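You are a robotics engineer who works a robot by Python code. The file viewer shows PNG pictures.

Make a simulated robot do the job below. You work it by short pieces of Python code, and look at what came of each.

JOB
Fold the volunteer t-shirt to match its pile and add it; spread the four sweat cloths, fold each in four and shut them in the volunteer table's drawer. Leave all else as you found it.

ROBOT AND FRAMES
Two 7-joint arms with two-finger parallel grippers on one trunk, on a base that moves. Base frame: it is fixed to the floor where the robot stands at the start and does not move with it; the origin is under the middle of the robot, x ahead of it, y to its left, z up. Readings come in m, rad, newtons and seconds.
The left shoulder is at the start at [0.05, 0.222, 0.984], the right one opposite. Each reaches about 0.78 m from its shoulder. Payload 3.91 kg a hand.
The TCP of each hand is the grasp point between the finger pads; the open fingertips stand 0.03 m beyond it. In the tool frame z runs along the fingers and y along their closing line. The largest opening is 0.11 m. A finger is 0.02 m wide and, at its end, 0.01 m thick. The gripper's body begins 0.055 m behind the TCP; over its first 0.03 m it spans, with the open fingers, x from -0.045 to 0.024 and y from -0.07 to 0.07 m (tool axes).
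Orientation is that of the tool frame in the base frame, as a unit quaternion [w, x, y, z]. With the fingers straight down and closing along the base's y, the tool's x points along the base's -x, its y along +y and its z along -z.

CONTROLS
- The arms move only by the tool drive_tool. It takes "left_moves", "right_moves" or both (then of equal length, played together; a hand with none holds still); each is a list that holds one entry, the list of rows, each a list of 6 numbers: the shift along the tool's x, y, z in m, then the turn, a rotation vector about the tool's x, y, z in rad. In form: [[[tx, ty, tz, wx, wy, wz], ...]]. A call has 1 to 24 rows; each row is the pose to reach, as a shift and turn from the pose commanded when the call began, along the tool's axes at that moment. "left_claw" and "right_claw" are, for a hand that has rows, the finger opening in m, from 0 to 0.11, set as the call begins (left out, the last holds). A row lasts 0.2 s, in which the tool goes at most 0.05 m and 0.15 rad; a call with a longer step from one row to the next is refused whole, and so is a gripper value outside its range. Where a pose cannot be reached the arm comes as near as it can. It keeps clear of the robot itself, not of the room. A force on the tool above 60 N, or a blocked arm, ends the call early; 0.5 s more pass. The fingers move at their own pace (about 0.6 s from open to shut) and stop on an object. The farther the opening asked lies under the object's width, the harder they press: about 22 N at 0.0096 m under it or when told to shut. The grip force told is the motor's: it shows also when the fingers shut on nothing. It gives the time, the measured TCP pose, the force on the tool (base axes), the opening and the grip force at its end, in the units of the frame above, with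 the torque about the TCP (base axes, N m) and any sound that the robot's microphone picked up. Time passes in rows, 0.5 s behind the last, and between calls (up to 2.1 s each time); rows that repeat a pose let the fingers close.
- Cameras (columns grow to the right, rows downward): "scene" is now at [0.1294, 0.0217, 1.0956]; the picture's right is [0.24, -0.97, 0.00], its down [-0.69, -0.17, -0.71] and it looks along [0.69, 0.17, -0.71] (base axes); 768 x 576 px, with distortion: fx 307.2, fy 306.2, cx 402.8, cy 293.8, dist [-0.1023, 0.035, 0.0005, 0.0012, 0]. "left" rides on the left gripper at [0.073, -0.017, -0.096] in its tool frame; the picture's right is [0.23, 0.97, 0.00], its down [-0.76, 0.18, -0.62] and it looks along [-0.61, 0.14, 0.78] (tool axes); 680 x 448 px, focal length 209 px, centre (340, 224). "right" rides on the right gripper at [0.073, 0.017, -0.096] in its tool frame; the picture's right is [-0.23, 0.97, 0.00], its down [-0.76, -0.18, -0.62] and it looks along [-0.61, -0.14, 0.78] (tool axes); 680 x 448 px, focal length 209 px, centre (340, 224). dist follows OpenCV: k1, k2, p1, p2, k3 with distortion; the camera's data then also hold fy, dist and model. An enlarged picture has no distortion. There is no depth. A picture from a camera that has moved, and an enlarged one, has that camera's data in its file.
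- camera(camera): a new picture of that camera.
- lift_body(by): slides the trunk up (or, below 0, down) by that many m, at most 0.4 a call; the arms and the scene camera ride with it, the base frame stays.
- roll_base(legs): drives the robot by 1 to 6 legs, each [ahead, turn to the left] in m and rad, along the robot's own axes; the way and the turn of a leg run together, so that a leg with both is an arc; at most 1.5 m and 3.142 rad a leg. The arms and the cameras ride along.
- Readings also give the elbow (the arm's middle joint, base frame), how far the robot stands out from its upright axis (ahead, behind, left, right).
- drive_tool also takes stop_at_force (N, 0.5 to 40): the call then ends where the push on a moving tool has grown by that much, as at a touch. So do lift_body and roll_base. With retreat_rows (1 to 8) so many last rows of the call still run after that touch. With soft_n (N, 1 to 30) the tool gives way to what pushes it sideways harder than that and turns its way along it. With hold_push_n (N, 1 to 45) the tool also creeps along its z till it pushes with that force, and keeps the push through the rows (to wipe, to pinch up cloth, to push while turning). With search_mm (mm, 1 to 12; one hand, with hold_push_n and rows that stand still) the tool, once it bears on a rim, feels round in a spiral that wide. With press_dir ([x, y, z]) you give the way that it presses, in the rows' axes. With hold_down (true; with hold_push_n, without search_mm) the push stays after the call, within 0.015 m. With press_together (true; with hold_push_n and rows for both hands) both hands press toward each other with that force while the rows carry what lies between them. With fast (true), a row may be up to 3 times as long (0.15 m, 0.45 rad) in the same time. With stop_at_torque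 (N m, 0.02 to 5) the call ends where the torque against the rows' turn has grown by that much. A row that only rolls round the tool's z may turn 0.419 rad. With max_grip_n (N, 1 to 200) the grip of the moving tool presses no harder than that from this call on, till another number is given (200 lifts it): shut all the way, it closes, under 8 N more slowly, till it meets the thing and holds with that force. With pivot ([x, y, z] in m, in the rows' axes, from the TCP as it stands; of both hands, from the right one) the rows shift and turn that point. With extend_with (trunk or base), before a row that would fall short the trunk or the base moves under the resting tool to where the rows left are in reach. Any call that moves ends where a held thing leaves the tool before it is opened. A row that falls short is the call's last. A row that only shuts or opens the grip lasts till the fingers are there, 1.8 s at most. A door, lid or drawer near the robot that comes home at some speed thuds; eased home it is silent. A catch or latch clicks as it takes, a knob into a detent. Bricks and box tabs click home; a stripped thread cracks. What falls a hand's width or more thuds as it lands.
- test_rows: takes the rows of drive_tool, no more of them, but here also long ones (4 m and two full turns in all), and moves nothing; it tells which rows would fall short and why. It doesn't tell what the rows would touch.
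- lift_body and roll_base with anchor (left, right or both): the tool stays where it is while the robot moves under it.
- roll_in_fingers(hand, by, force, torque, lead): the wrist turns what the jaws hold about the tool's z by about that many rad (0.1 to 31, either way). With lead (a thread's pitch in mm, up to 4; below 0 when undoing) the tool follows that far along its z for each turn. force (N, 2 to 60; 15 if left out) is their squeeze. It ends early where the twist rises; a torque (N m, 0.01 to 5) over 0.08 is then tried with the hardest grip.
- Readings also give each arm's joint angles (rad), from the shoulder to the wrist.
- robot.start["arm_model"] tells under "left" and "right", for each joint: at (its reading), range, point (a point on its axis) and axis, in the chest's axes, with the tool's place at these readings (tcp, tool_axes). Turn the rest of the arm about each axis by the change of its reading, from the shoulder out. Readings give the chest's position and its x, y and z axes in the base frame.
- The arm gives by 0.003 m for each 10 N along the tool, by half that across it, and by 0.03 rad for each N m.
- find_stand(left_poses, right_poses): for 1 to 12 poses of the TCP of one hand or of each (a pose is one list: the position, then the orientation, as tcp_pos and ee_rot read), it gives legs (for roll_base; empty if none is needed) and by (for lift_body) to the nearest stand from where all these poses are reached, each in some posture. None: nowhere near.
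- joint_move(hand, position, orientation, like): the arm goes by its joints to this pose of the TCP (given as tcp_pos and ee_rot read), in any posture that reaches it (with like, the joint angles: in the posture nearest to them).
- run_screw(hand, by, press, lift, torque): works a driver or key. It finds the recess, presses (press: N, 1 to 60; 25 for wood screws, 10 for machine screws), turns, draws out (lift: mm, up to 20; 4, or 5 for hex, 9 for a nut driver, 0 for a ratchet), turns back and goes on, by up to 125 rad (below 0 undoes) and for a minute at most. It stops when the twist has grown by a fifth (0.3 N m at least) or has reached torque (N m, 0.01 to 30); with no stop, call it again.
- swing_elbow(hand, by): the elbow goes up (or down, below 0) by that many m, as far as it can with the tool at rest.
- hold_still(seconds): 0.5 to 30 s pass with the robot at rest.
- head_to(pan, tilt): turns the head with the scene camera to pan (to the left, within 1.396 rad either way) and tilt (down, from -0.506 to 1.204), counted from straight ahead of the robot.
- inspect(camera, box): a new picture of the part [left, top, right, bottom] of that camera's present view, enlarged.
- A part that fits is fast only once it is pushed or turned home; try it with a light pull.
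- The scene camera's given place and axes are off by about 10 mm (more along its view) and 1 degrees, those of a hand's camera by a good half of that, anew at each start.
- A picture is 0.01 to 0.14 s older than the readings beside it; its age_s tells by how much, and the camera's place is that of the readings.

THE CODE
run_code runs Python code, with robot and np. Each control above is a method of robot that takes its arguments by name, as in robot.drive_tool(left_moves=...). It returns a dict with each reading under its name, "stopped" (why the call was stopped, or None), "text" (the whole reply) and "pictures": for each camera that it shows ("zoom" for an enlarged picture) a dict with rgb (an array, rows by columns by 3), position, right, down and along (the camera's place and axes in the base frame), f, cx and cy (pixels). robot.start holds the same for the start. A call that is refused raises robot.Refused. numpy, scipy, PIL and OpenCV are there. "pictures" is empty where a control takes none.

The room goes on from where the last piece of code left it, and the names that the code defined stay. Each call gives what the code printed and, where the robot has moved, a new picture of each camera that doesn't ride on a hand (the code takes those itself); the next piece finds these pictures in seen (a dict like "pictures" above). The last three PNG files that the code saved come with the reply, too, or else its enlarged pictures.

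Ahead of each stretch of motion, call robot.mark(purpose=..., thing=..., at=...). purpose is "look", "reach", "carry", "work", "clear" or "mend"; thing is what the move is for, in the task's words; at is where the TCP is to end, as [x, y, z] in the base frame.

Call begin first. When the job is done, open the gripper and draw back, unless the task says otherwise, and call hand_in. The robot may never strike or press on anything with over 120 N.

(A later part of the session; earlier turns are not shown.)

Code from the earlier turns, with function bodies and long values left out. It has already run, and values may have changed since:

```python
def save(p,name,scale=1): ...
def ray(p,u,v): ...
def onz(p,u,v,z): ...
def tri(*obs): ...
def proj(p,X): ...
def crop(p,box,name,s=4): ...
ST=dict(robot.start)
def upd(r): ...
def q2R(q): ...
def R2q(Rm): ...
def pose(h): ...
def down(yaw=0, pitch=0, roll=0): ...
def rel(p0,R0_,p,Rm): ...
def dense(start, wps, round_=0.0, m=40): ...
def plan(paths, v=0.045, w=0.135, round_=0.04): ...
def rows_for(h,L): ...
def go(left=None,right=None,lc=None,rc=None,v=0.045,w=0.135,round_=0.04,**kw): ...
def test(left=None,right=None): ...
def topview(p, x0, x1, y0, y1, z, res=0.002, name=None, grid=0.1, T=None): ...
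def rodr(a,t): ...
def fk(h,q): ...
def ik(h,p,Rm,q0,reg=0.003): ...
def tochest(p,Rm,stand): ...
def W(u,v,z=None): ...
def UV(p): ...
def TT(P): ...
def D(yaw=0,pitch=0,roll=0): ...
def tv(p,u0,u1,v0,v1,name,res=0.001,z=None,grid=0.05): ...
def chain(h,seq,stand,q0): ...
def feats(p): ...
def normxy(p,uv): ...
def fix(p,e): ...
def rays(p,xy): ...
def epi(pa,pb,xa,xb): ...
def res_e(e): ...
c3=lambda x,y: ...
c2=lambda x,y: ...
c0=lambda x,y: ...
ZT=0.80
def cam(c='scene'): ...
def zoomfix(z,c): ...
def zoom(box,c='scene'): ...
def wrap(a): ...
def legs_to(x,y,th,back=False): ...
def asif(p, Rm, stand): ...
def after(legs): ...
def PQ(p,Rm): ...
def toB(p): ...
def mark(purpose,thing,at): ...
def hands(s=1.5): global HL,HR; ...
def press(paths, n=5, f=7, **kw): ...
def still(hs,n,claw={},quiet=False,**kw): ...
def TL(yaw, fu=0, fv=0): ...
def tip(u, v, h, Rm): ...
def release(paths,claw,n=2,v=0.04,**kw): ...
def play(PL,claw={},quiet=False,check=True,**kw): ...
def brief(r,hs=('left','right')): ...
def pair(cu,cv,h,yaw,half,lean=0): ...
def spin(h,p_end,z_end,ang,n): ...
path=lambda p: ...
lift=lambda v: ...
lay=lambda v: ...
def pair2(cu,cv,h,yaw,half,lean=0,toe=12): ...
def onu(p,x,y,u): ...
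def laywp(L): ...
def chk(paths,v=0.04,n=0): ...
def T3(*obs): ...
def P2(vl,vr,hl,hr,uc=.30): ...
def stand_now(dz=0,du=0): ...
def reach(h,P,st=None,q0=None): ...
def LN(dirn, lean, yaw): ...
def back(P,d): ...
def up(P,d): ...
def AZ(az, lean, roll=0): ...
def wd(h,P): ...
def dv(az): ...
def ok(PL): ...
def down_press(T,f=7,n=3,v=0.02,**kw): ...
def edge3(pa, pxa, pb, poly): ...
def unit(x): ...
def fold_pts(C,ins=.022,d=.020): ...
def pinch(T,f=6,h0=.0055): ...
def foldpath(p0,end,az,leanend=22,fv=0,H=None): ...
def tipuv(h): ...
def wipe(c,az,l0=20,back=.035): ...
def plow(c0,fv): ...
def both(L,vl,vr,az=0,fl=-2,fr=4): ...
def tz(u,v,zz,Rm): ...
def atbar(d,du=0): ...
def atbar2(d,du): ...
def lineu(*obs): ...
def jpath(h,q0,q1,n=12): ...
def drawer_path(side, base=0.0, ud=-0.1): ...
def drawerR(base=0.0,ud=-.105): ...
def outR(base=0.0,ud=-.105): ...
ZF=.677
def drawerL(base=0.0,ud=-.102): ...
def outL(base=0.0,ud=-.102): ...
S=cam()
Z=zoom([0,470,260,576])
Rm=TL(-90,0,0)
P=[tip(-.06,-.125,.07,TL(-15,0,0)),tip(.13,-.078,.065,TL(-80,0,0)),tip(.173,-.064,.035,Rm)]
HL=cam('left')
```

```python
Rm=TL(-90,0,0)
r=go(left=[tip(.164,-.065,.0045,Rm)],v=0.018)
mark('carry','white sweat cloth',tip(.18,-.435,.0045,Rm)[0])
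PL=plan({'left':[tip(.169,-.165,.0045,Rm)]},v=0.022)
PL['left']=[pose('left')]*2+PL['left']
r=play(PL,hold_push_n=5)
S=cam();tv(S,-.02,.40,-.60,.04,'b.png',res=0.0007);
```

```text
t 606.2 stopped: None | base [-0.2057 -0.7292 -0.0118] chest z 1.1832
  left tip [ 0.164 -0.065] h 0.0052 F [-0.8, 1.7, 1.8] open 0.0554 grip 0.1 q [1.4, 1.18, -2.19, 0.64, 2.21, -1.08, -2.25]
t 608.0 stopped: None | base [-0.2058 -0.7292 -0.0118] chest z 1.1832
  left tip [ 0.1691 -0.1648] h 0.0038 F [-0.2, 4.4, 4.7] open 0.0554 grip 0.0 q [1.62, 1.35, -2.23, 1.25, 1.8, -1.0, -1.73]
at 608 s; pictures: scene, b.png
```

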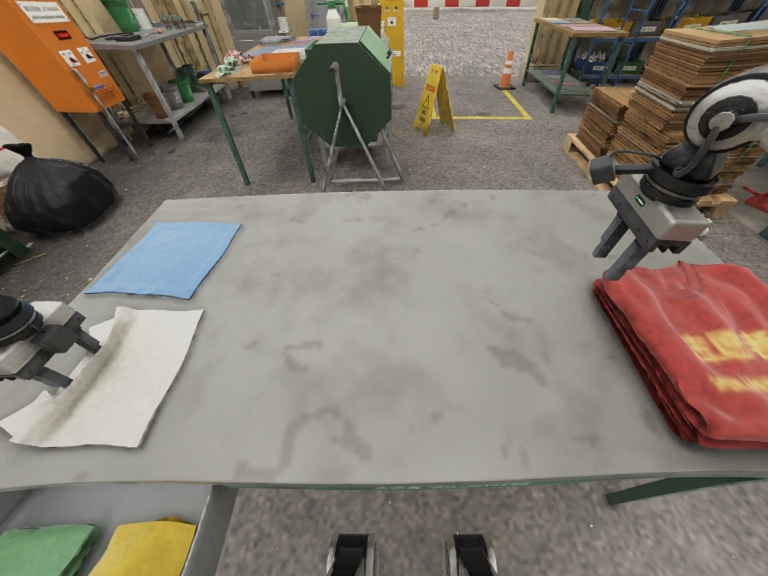

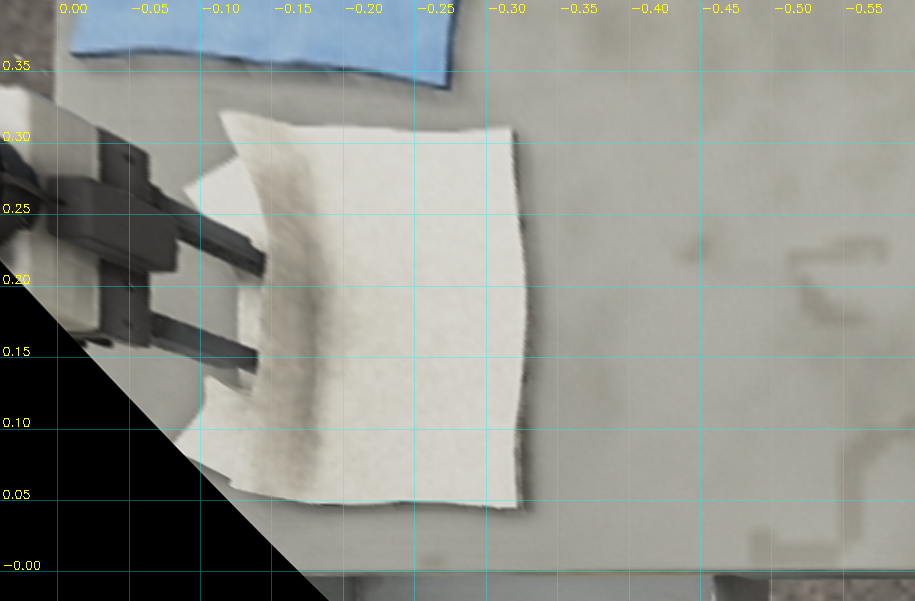

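```python
HL=cam('left');save(HL,'l.png',1.5)
Z=zoom([0,280,230,460]);save(Z,'z.png',1.3)
```

```text
at 608 s; pictures: l.png, z.png
```

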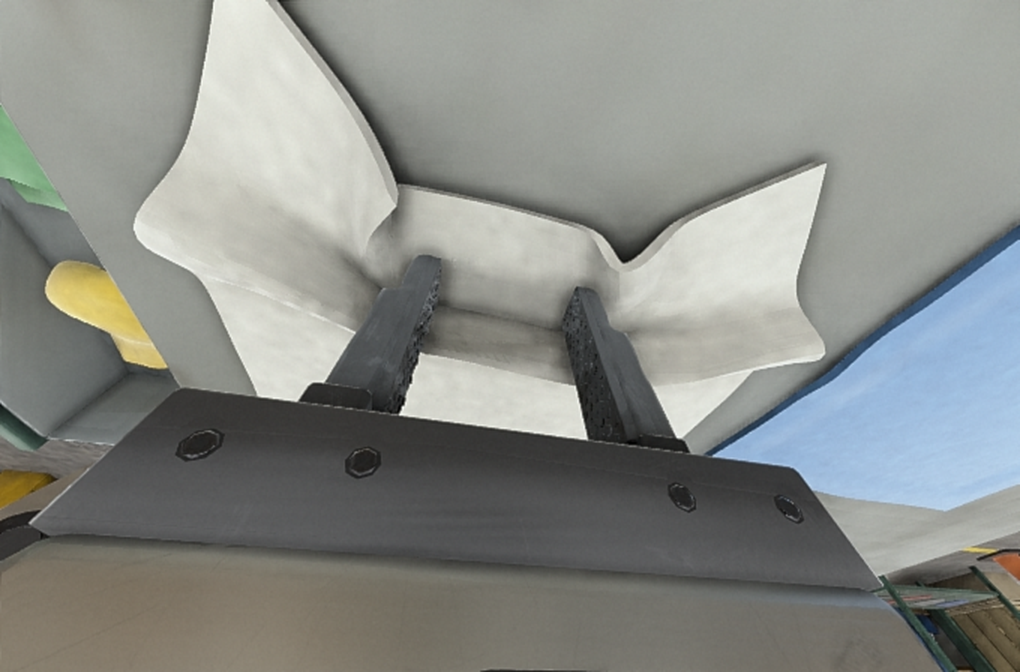

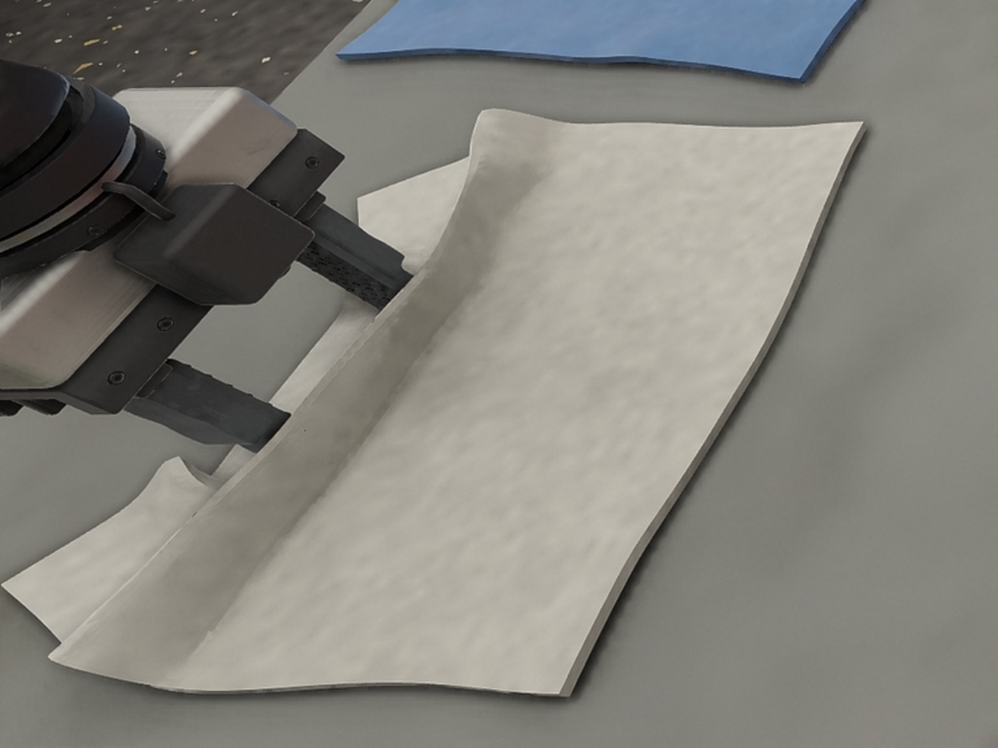

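```python
Rm=TL(-90,0,0)
mark('mend','white sweat cloth',tip(.165,-.088,.004,Rm)[0])
PL=plan({'left':[tip(.165,-.088,.0038,Rm)]},v=0.02)
r=play(PL,hold_push_n=5)
S=cam();tv(S,-.02,.40,-.60,.04,'b.png',res=0.0007);
HL=cam('left');save(HL,'l.png',1.5)
```

```text
t 609.3 stopped: None | base [-0.2057 -0.7292 -0.0118] chest z 1.1832
  left tip [ 0.1648 -0.0891] h 0.0038 F [0.8, -0.6, 5.3] open 0.0554 grip 0.0 q [1.44, 1.25, -2.14, 0.83, 2.06, -1.05, -2.11]
at 609 s; pictures: scene, b.png, l.png
```

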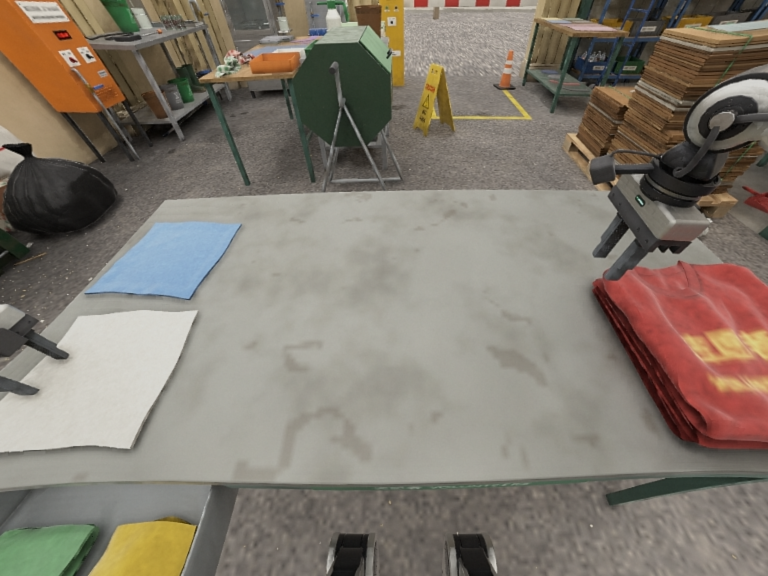

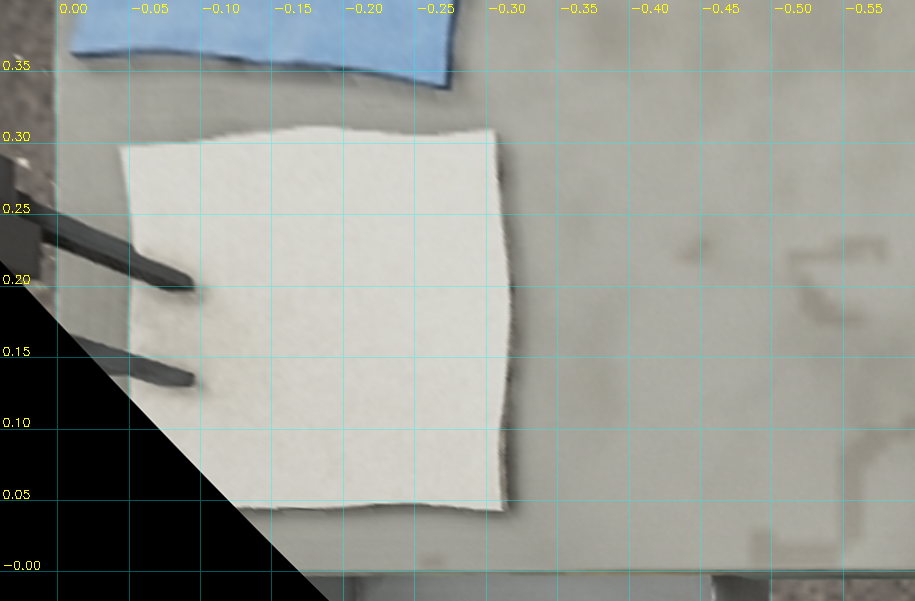

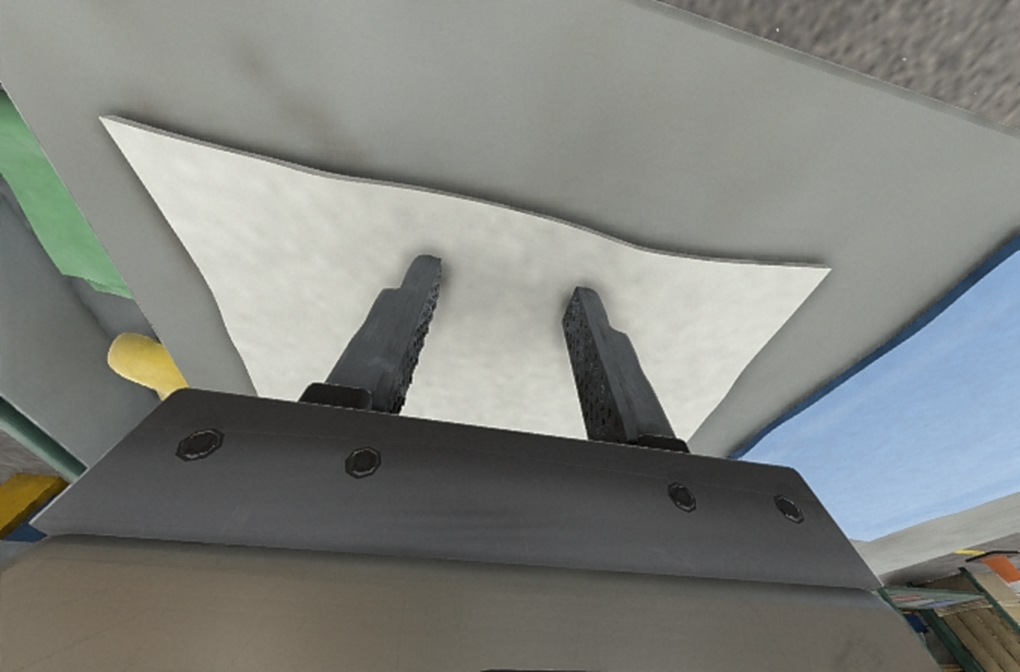

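```python
Rm=TL(-90,0,0)
P=[tip(.165,-.095,.03,Rm),tip(.174,-.268,.032,Rm),tip(.174,-.275,.0045,Rm)]
print(chk({'left':P+[tip(.18,-.625,.0045,Rm)]}))
mark('reach','white sweat cloth',P[-1][0])
r=go(left=P,lc=0.10,v=0.032,round_=.02)
mark('carry','white sweat cloth',tip(.18,-.625,.004,Rm)[0])
PL=plan({'left':[tip(.18,-.625,.0045,Rm)]},v=0.024)
PL['left']=[pose('left')]*2+PL['left']
r=play(PL,hold_push_n=5)
S=cam();tv(S,-.02,.40,-.80,-.20,'b.png',res=0.0007);
```

```text
ok 15
t 611.2 stopped: None | base [-0.2058 -0.7291 -0.0118] chest z 1.1833
  left tip [ 0.1744 -0.2738] h 0.0042 F [0.4, 3.4, 4.1] open 0.0994 grip 0.1 q [1.57, 1.34, -2.11, 1.61, 1.54, -1.03, -1.28]
t 615.1 stopped: None | base [-0.2059 -0.7292 -0.0118] chest z 1.1832
  left tip [ 0.1793 -0.625 ] h 0.0041 F [-1.0, 2.6, 3.9] open 0.0994 grip 0.0 q [1.4, 0.57, -1.91, 1.83, 1.31, -1.2, -0.22]
at 615 s; pictures: scene, b.png
```

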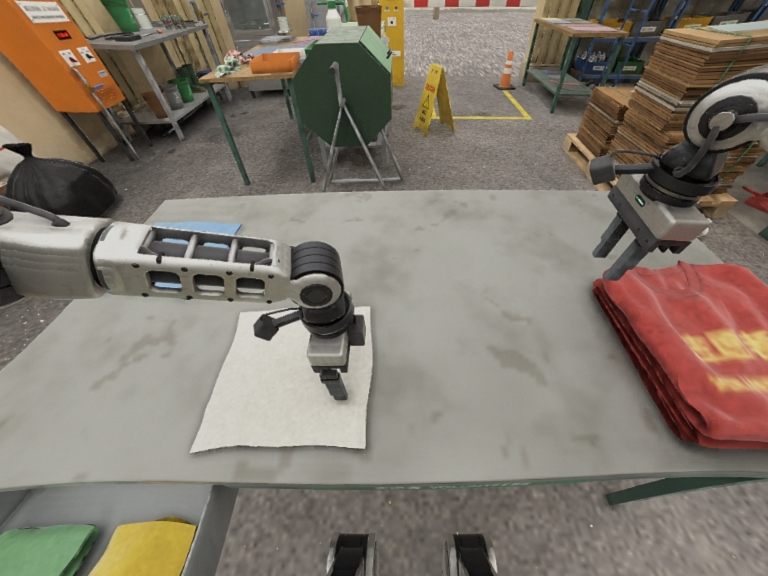

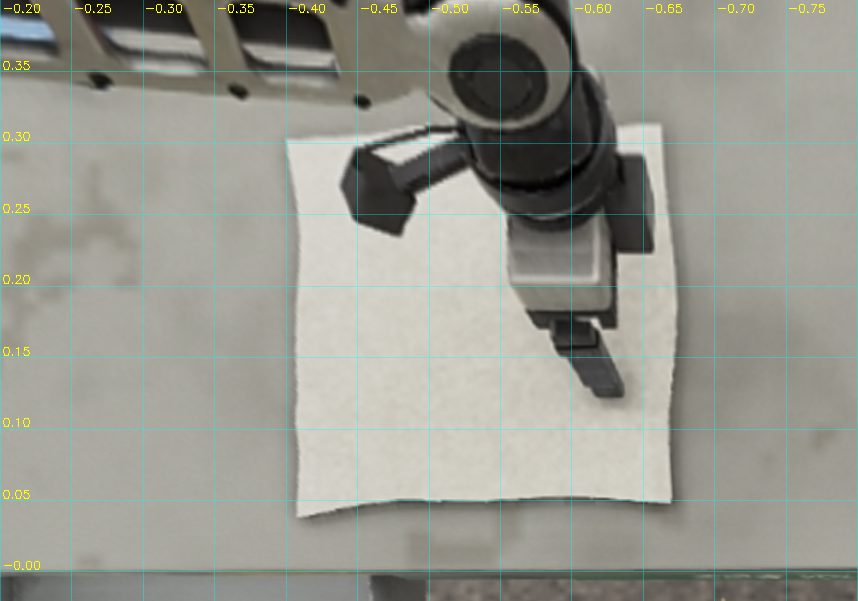

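```python
RL=TL(-90,0,-2);RR=TL(-90,0,4)
cl=(.172,-.443);cr=(.178,-.636)
mark('reach','white sweat cloth',tip(cl[0],cl[1],.0045,RL)[0])
r=go(left=[tip(.179,-.62,.03,TL(-90,0,0)),tip(.177,-.57,.035,TL(-90,0,-.5))],right=[tip(.248,-.995,.152,RR),tip(.228,-.89,.125,RR)],rc=0.056,round_=.015)
r=go(left=[tip(cl[0],cl[1],.025,RL)],right=[tip(cr[0],cr[1],.025,RR)],lc=0.056)
r=pinch({'left':(cl,RL),'right':(cr,RR)},f=8,h0=.0045)
hands(1.2)
```

```text
t 616.3 stopped: None | base [-0.2059 -0.7292 -0.0138] chest z 1.1817
  left tip [ 0.1779 -0.5698] h 0.0341 F [0.3, 0.7, 1.9] open 0.0994 grip 0.1 q [1.48, 0.77, -1.91, 1.95, 1.36, -1.21, -0.33]
  right tip [ 0.2273 -0.8906] h 0.1245 F [0.9, 1.1, 0.9] open 0.0562 grip 0.1 q [1.69, 0.73, -1.85, 1.82, -1.5, 1.3, -0.52]
t 618.2 stopped: None | base [-0.2058 -0.7292 -0.0138] chest z 1.1895
  left tip [ 0.1713 -0.443 ] h 0.0254 F [1.7, 0.6, 1.5] open 0.0562 grip 0.1 q [1.46, 1.14, -1.94, 1.94, 1.37, -1.13, -0.72]
  right tip [ 0.1772 -0.6353] h 0.0260 F [-0.5, 0.5, 1.1] open 0.0562 grip 0.1 q [1.41, -0.06, -1.87, 1.39, -1.68, 1.19, -0.1]
t 619.0 stopped: None | base [-0.2057 -0.7292 -0.0118] chest z 1.1895
  left tip [ 0.1725 -0.4429] h 0.0049 F [0.1, 1.4, 3.9] open 0.0562 grip 0.1 q [1.41, 1.12, -1.95, 1.9, 1.33, -1.08, -0.7]
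  right tip [ 0.1785 -0.6361] h 0.0058 F [0.2, 1.9, 2.4] open 0.0562 grip 0.0 q [1.37, -0.07, -1.89, 1.35, -1.7, 1.15, -0.12]
t 625.0 stopped: None | base [-0.2057 -0.7292 -0.0118] chest z 1.1896
  left tip [ 0.1728 -0.4432] h 0.0037 F [0.1, 1.5, 8.1] open 0.0066 grip 4.3 q [1.4, 1.11, -1.95, 1.9, 1.32, -1.08, -0.69]
  right tip [ 0.1787 -0.6352] h 0.0044 F [0.0, 1.3, 8.0] open 0.0082 grip 2.9 q [1.36, -0.07, -1.9, 1.34, -1.7, 1.15, -0.12]
at 625 s; pictures: scene, h.png
```

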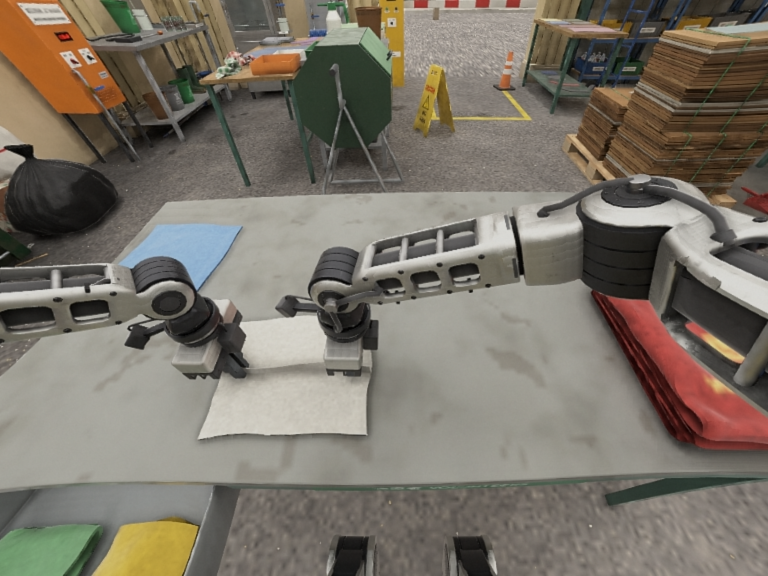

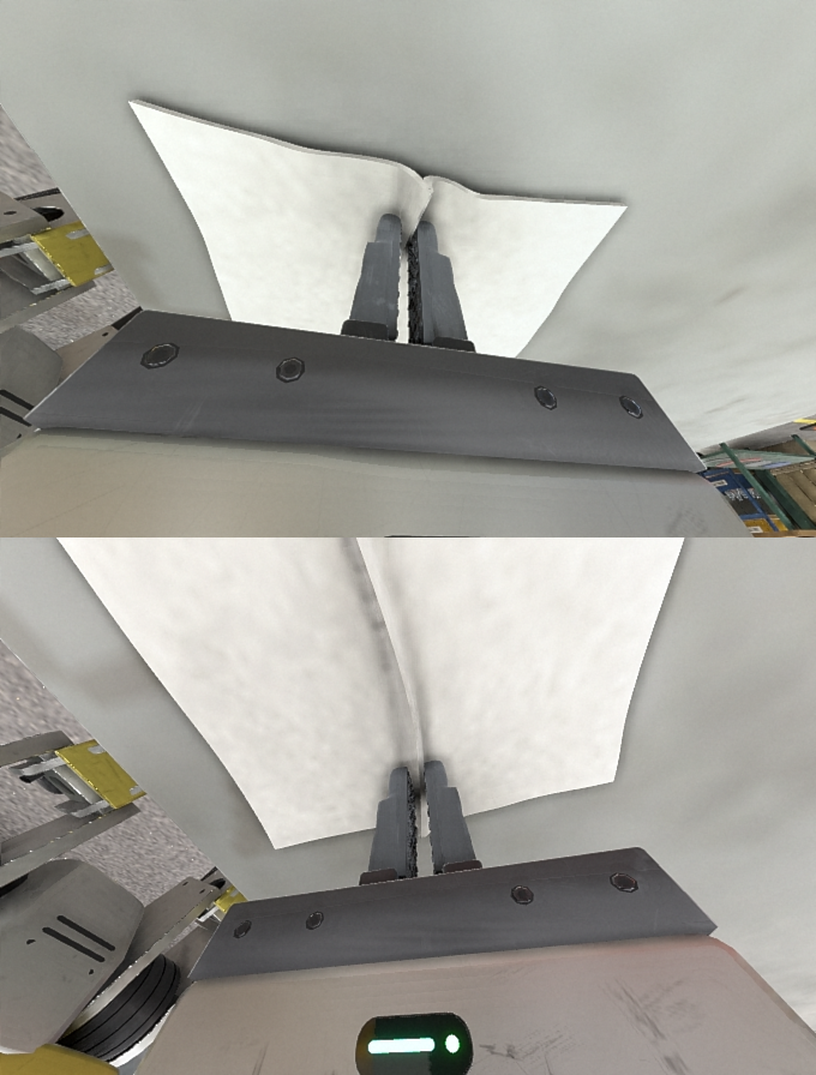

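```python
vl,vr=-.443,-.6355
Lf,Rf=both([(.185,.06,6),(.205,.125,18),(.25,.135,28)],vl,vr)
mark('work','white sweat cloth',Lf[-1][0])
r=go(left=Lf,right=Rf,v=0.03)
hands(1.0)
```

```text
t 626.8 stopped: None | base [-0.2059 -0.7292 -0.0118] chest z 1.1896
  left tip [ 0.251  -0.4421] h 0.1324 F [-0.5, -0.7, 2.6] open 0.0059 grip 3.1 q [1.55, 1.28, -1.77, 2.13, 1.06, -1.06, -0.56]
  right tip [ 0.25   -0.6353] h 0.1328 F [1.4, 3.8, -1.1] open 0.0043 grip 21.1 q [1.68, -0.05, -1.88, 1.6, -1.98, 1.24, 0.19]
at 628 s; pictures: scene, h.png
```

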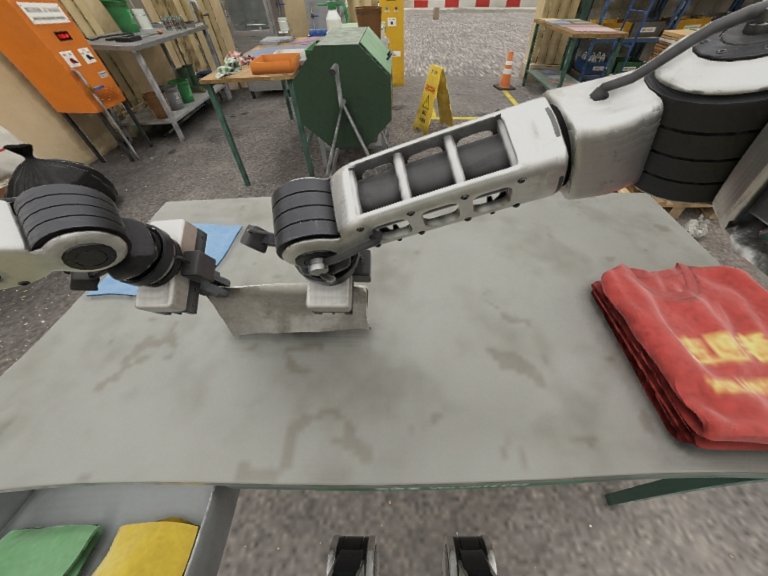

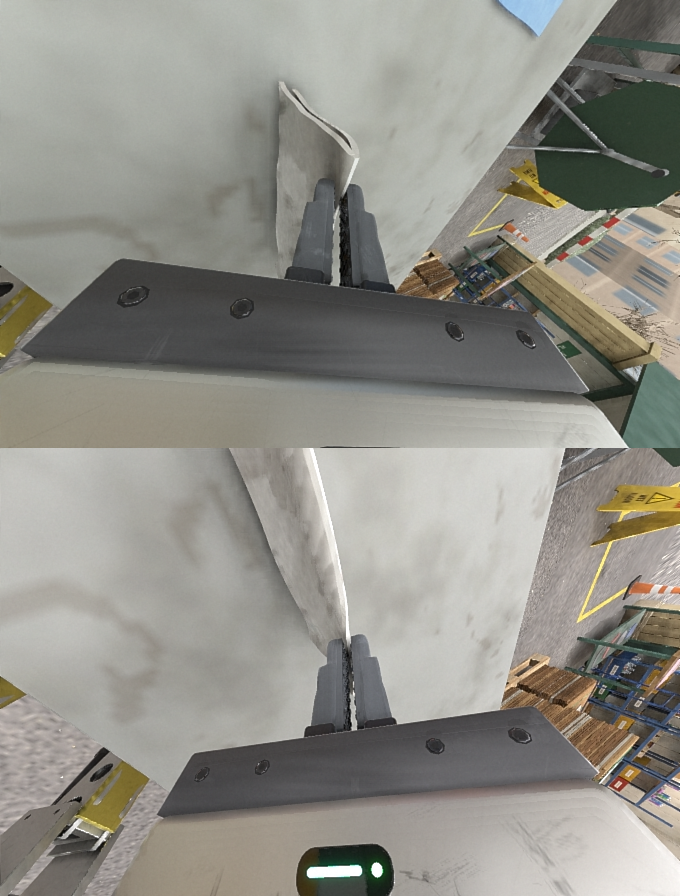

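```python
Lf,Rf=both([(.25,.108,28),(.205,.068,28),(.15,.03,28),(.115,.017,28)],vl,vr)
mark('work','white sweat cloth',Lf[-1][0])
r=go(left=Lf,right=Rf,v=0.025)
hands(1.0)
S=cam();tv(S,-.02,.40,-.80,-.20,'b.png',res=0.0007);
```

```text
t 631.4 stopped: None | base [-0.2057 -0.7292 -0.0118] chest z 1.1893
  left tip [ 0.1142 -0.4427] h 0.0167 F [2.0, 2.0, 3.4] open 0.0059 grip 3.0 q [1.18, 1.45, -2.03, 2.38, 0.3, -0.91, -0.1]
  right tip [ 0.1151 -0.6349] h 0.0155 F [1.8, 2.8, 1.1] open 0.0043 grip 21.9 q [1.43, -0.21, -2.1, 1.81, -2.31, 1.35, 0.69]
at 631 s; pictures: scene, h.png, b.png
```

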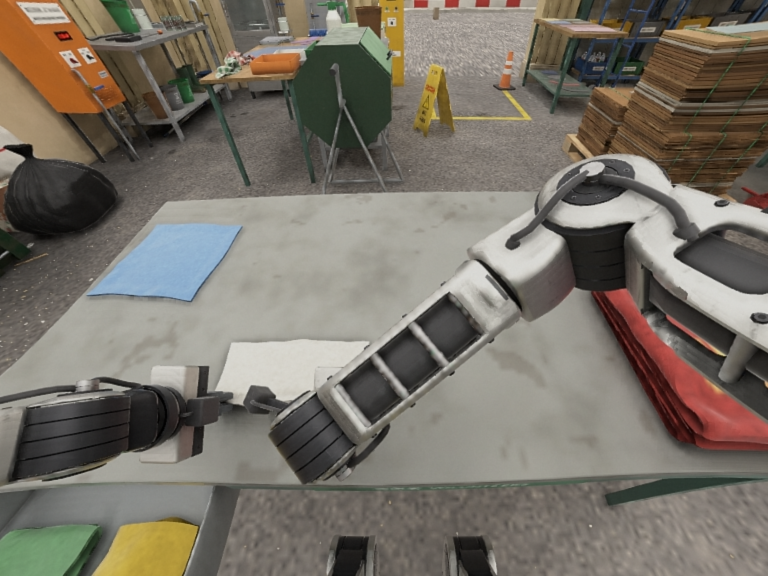

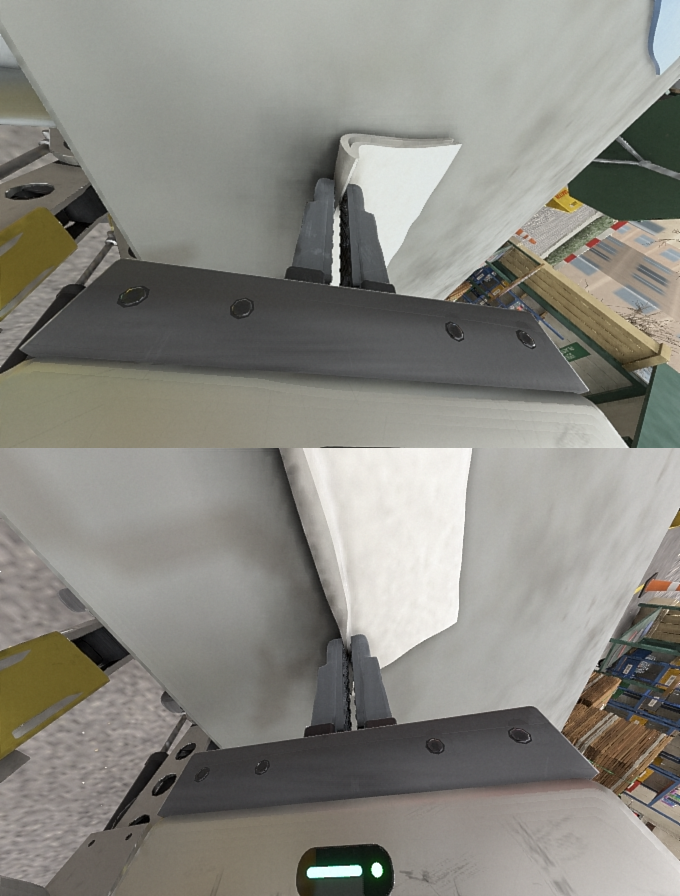

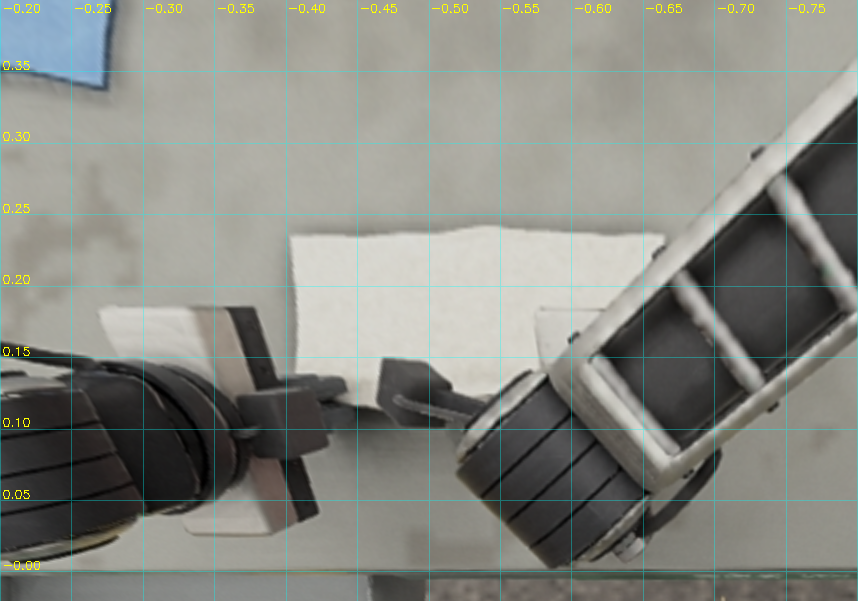

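```python
Lf,Rf=both([(.105,.034,22),(.10,.07,10)],vl,vr)
mark('clear','white sweat cloth',Lf[-1][0])
r=release({'left':Lf,'right':Rf},0.035,n=1,v=0.025)
R2=TL(0,0,0)
PLf=[tip(.135,-.47,.08,TL(-45,4,0)),tip(.172,-.538,.05,R2)];PRt=[tip(.16,-.76,.11,TL(-90,6,4)),tip(.22,-.87,.12,TL(-90,2,4))]
print(chk({'left':PLf,'right':PRt}))
mark('reach','white sweat cloth',tip(.172,-.538,.0075,R2)[0])
r=go(left=PLf,right=PRt,lc=0.06,rc=0.056)
HL=cam('left');save(HL,'l.png',1.3)
tv(HL,.04,.32,-.72,-.36,'a.png',res=0.0005,z=ZT+.008);
S=cam();tv(S,-.02,.40,-.80,-.20,'b.png',res=0.0007,z=ZT+.008);
```

```text
t 632.9 stopped: None | base [-0.2059 -0.7292 -0.0118] chest z 1.1893
  left tip [ 0.1001 -0.4425] h 0.0704 F [0.4, 1.7, 1.6] open 0.0351 grip 0.1 q [1.4, 1.47, -1.86, 2.4, 1.08, -1.16, -0.53]
  right tip [ 0.1002 -0.6363] h 0.0701 F [-0.4, 2.2, -0.2] open 0.0355 grip 0.0 q [1.51, -0.06, -1.87, 1.83, -1.9, 1.29, 0.39]
ok 12
t 635.8 stopped: None | base [-0.2058 -0.7292 -0.0118] chest z 1.1899
  left tip [ 0.1718 -0.539 ] h 0.0491 F [-1.5, 2.1, 1.2] open 0.0601 grip 0.0 q [1.37, 0.9, -1.75, 2.0, 1.31, -1.32, 1.16]
  right tip [ 0.221  -0.8697] h 0.1203 F [-0.9, 2.1, 0.0] open 0.0562 grip 0.1 q [1.65, 0.7, -1.84, 1.86, -1.57, 1.26, -0.43]
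at 636 s; pictures: scene, l.png, a.png, b.png
```

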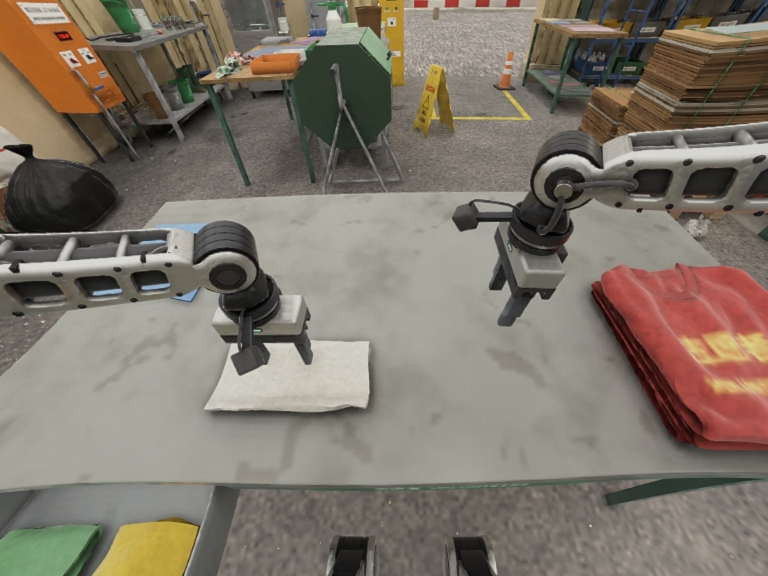

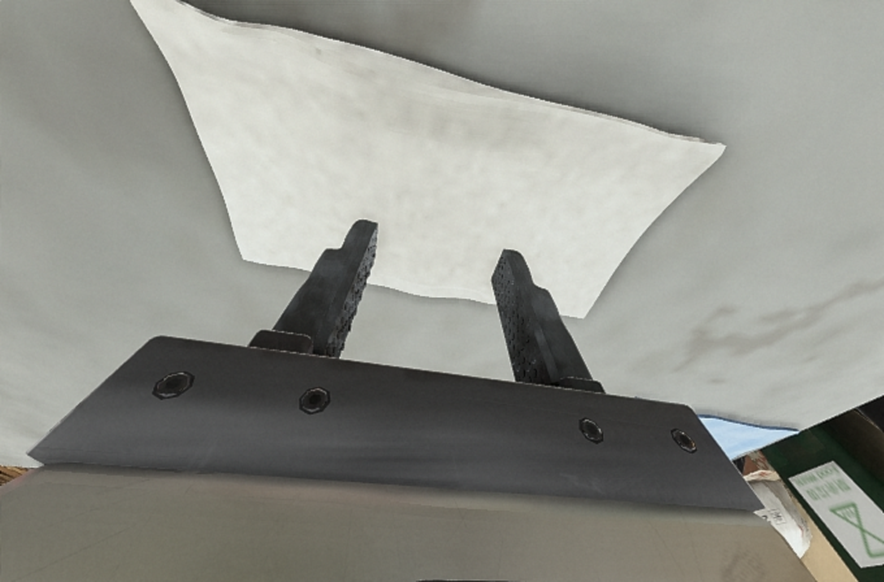

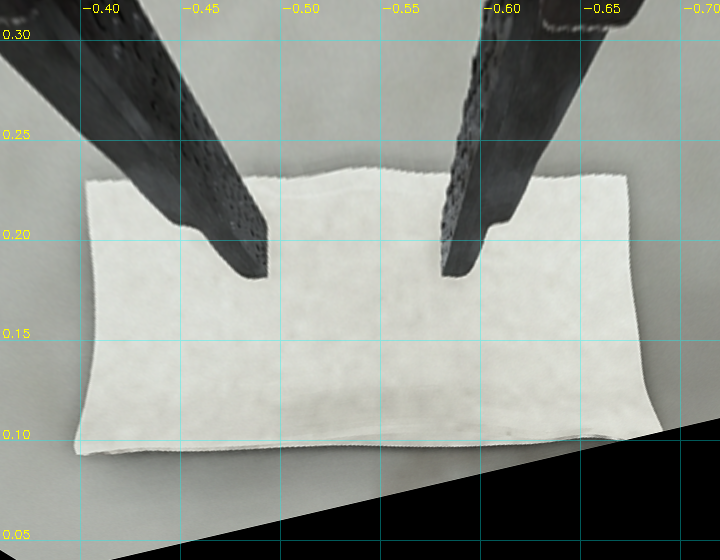

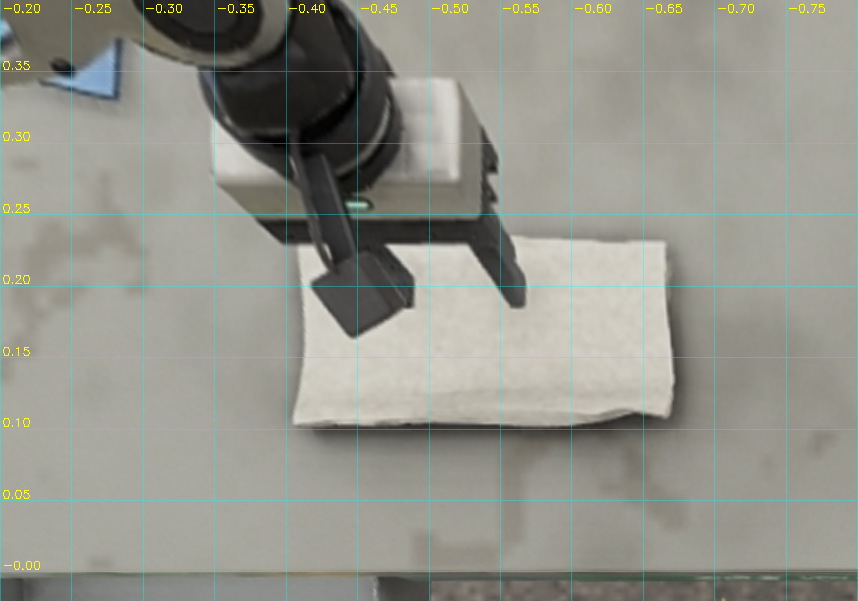

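```python
R2=TL(0,0,0)
r=pinch({'left':((.167,-.540),R2)},f=9,h0=.0075)
HL=cam('left');save(HL,'l.png',1.3)
if r['left_opening']>0.009:
    mark('work','white sweat cloth',tip(.17,-.48,.15,R2)[0])
    r=go(left=[tip(.167,-.538,.08,R2),tip(.17,-.48,.15,R2)],v=0.03)
    HL=cam('left');save(HL,'l2.png',1.3)
```

```text
t 636.7 stopped: None | base [-0.2057 -0.7292 -0.0118] chest z 1.1899
  left tip [ 0.1678 -0.5393] h 0.0085 F [0.1, 1.5, 4.0] open 0.0601 grip 0.1 q [1.28, 0.87, -1.79, 1.95, 1.22, -1.25, 1.18]
t 639.3 stopped: None | base [-0.2058 -0.7291 -0.0118] chest z 1.1899
  left tip [ 0.1683 -0.54  ] h 0.0073 F [-0.4, 3.4, 9.8] open 0.0121 grip 20.4 q [1.28, 0.87, -1.78, 1.95, 1.21, -1.25, 1.18]
t 640.9 stopped: None | base [-0.2058 -0.7291 -0.0118] chest z 1.1884
  left tip [ 0.1688 -0.4795] h 0.1473 F [1.2, -0.1, 1.3] open 0.0101 grip 19.8 q [1.56, 1.13, -1.64, 2.1, 1.53, -1.51, 0.98]
at 642 s; pictures: scene, l.png, l2.png
```

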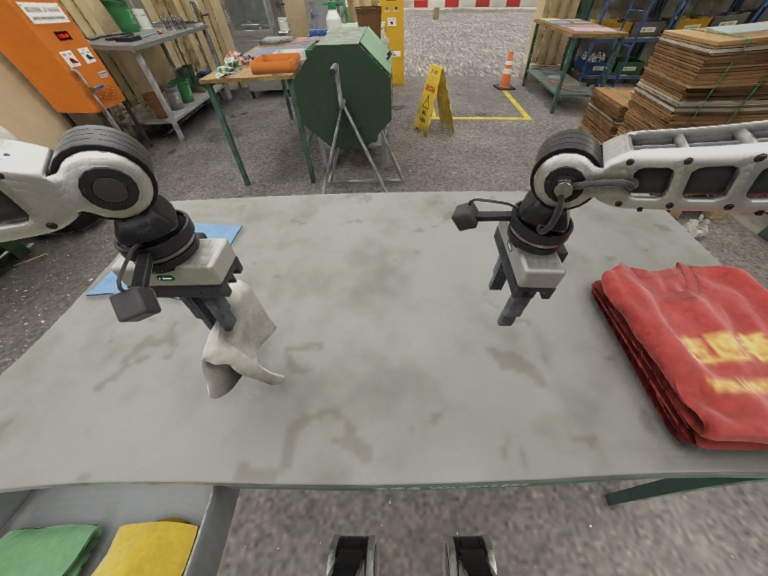

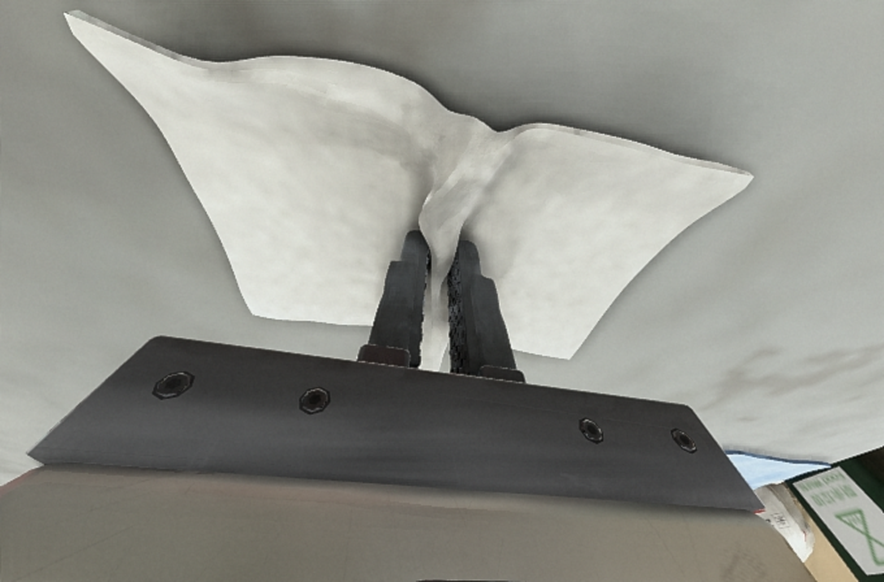

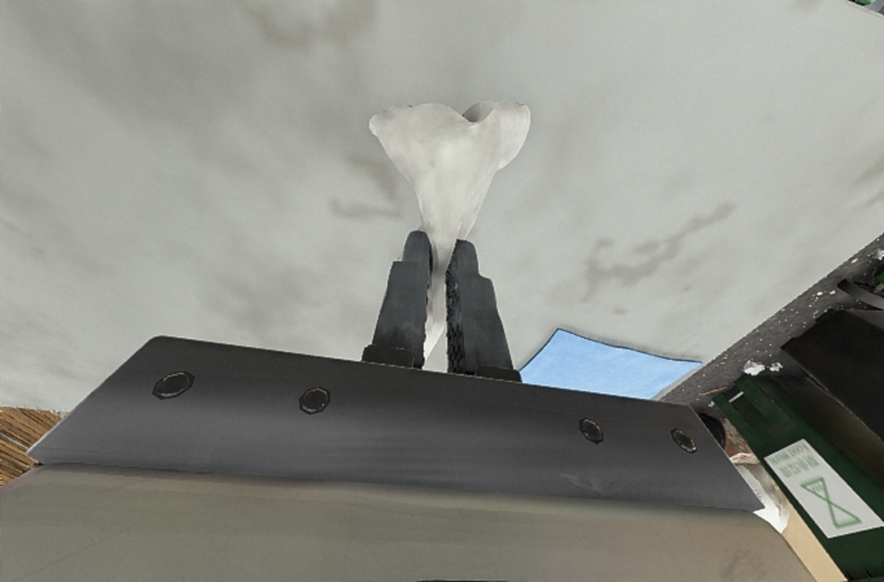

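```python
Z=zoom([175,270,315,410]);save(Z,'z.png',1.2)
Z2=zoom([250,50,440,240],'left');save(Z2,'z2.png',1.2)
HR=cam('right');save(HR,'r.png',1.5)
```

```text
at 643 s; pictures: z.png, z2.png, r.png
```

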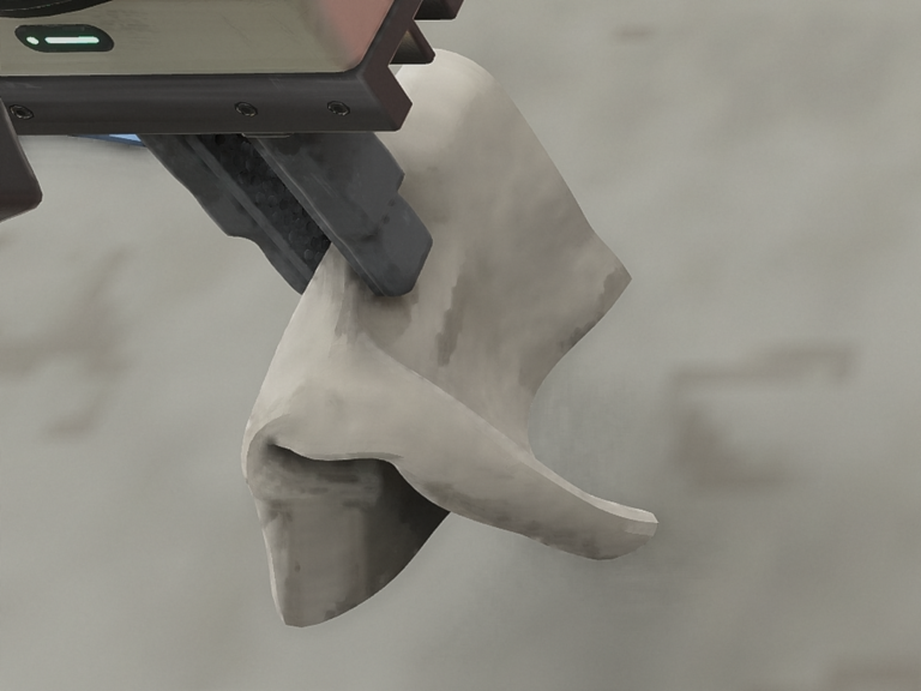

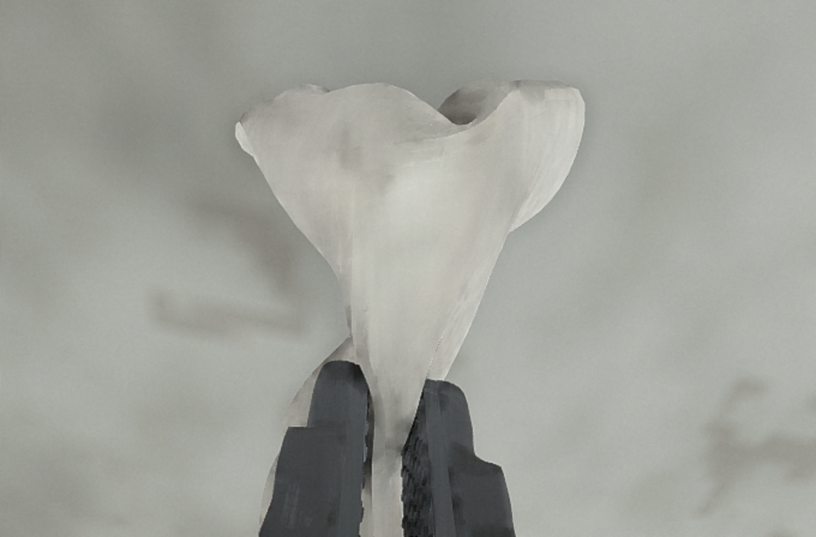

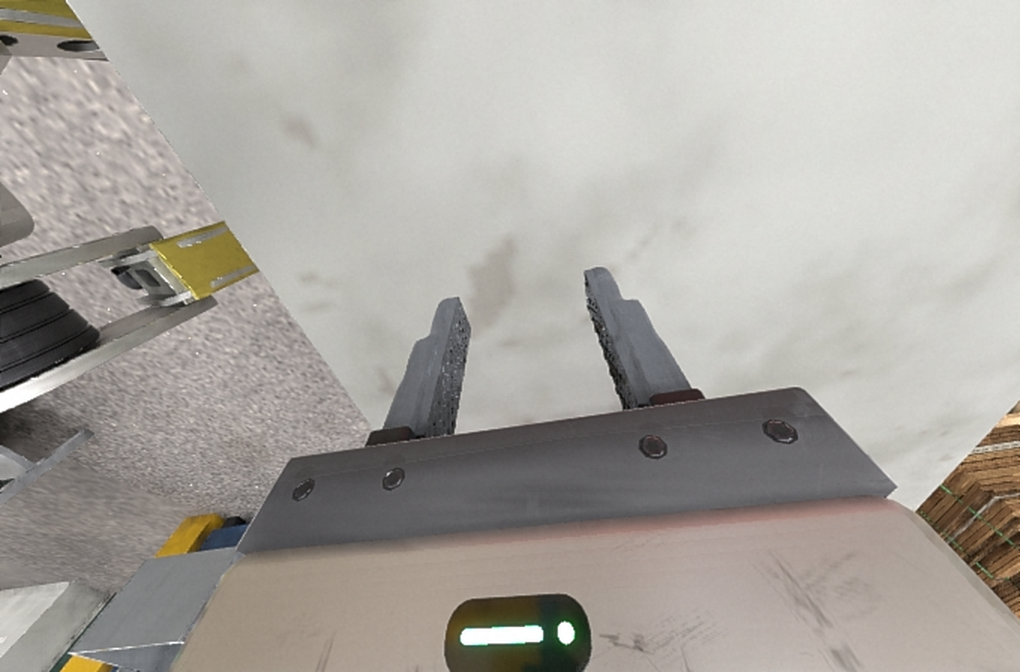

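```python
print(tipuv('left'), ST['left_opening'])
s=1.2
print('right corner',T3((Z,655/s,520/s),(Z2,237/s,130/s)))
for a in [(580,92),(520,82),(460,90)]:
    print('left corner',a,T3((Z,290/s,625/s),(Z2,a[0]/s,a[1]/s)))
for a in [(460,125),(400,140),(380,85)]:
    print('apex',a,T3((Z,250/s,450/s),(Z2,a[0]/s,a[1]/s)))
print('far corner by plane', [onu(Z,630/s,275/s,u).round(3) for u in (.2,.22,.24,.26)])
print('ridge far end', [onu(Z,440/s,50/s,u).round(3) for u in (.2,.22,.24)])
S=cam();save(S,'s.png',1.3)
```

```text
[ 0.1688 -0.4795] 0.0101
right corner (array([ 0.1355, -0.5414,  0.0498]), array([0.0019, 0.0019]))
left corner (580, 92) (array([ 0.1011, -0.4397,  0.0551]), array([0.0027, 0.0027]))
left corner (520, 82) (array([ 0.0976, -0.458 ,  0.0751]), array([0.0037, 0.0037]))
left corner (460, 90) (array([ 0.0965, -0.4725,  0.0921]), array([0.0102, 0.0102]))
apex (460, 125) (array([ 0.1061, -0.4836,  0.1587]), array([0.0004, 0.0004]))
apex (400, 140) (array([ 0.1058, -0.4911,  0.1662]), array([0.0045, 0.0045]))
apex (380, 85) (array([ 0.1004, -0.4963,  0.1736]), array([0.0031, 0.0031]))
far corner by plane [array([ 0.2  , -0.533,  0.097]), array([ 0.22 , -0.518,  0.069]), array([ 0.24 , -0.504,  0.04 ]), array([ 0.26 , -0.489,  0.012])]
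ridge far end [array([ 0.2  , -0.517,  0.203]), array([ 0.22 , -0.501,  0.183]), array([ 0.24 , -0.485,  0.162])]
at 643 s; pictures: s.png
```

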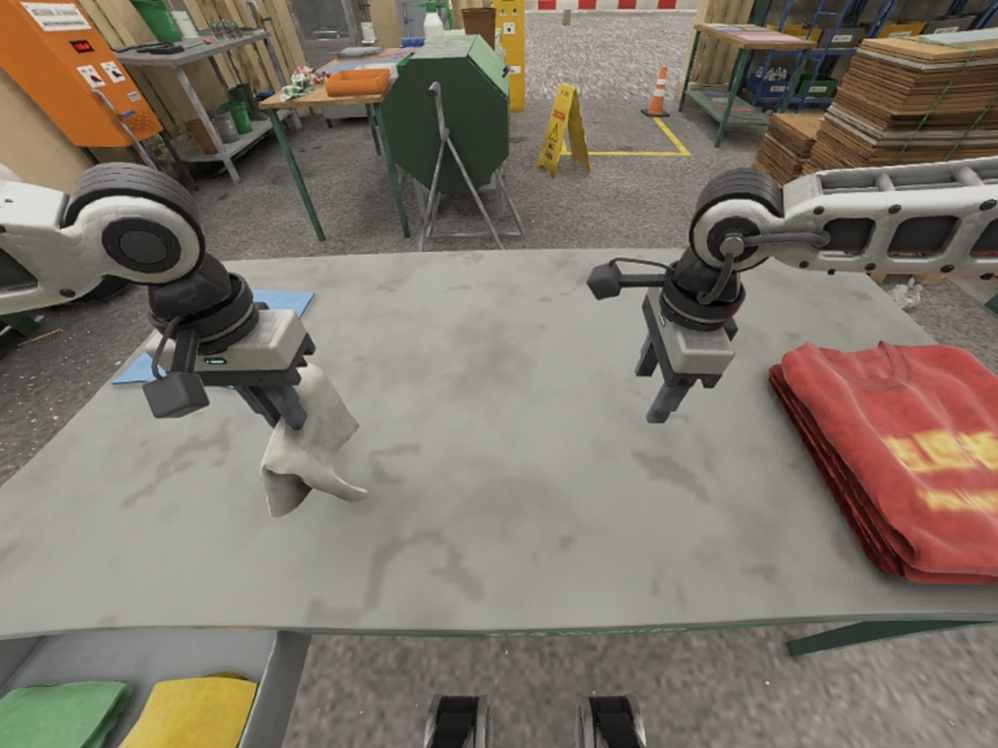

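```python
Lv=lambda l:TL(0,0,-l)
def layL(base,ud=-.102):
    zf=ZF+base
    return [tz(ud,-.272,zf+.165,Lv(20)),tz(ud,-.268,zf+.124,Lv(27)),tz(ud,-.235,zf+.102,Lv(28)),tz(ud,-.19,zf+.082,Lv(26)),tz(ud,-.148,zf+.052,Lv(20)),tz(ud,-.116,zf+.026,Lv(13))]
DL=layL(.016)
way=[tip(.0,-.375,.145,Lv(4)),tip(-.088,-.295,.132,Lv(10))]
print([round(wd('left',p),3) for p in way+DL])
c=chk({'left':way+DL},v=.03);print(c)
if c.startswith('ok'):
    mark('carry','white sweat cloth',DL[-1][0])
    r=go(left=way+DL[:2],v=.034)
    HL=cam('left');save(HL,'l.png',2)
```

```text
[np.float64(0.214), np.float64(0.262), np.float64(0.339), np.float64(0.386), np.float64(0.429), np.float64(0.47), np.float64(0.498), np.float64(0.512)]
ok 21
t 645.7 stopped: None | base [-0.2057 -0.7292 -0.0118] chest z 1.1887
  left tip [-0.1024 -0.2693] h 0.0162 F [-0.3, -0.7, 2.0] open 0.0097 grip 18.2 q [1.67, 2.28, -2.21, 1.84, 1.8, -1.26, -0.53]
at 647 s; pictures: scene, l.png
```

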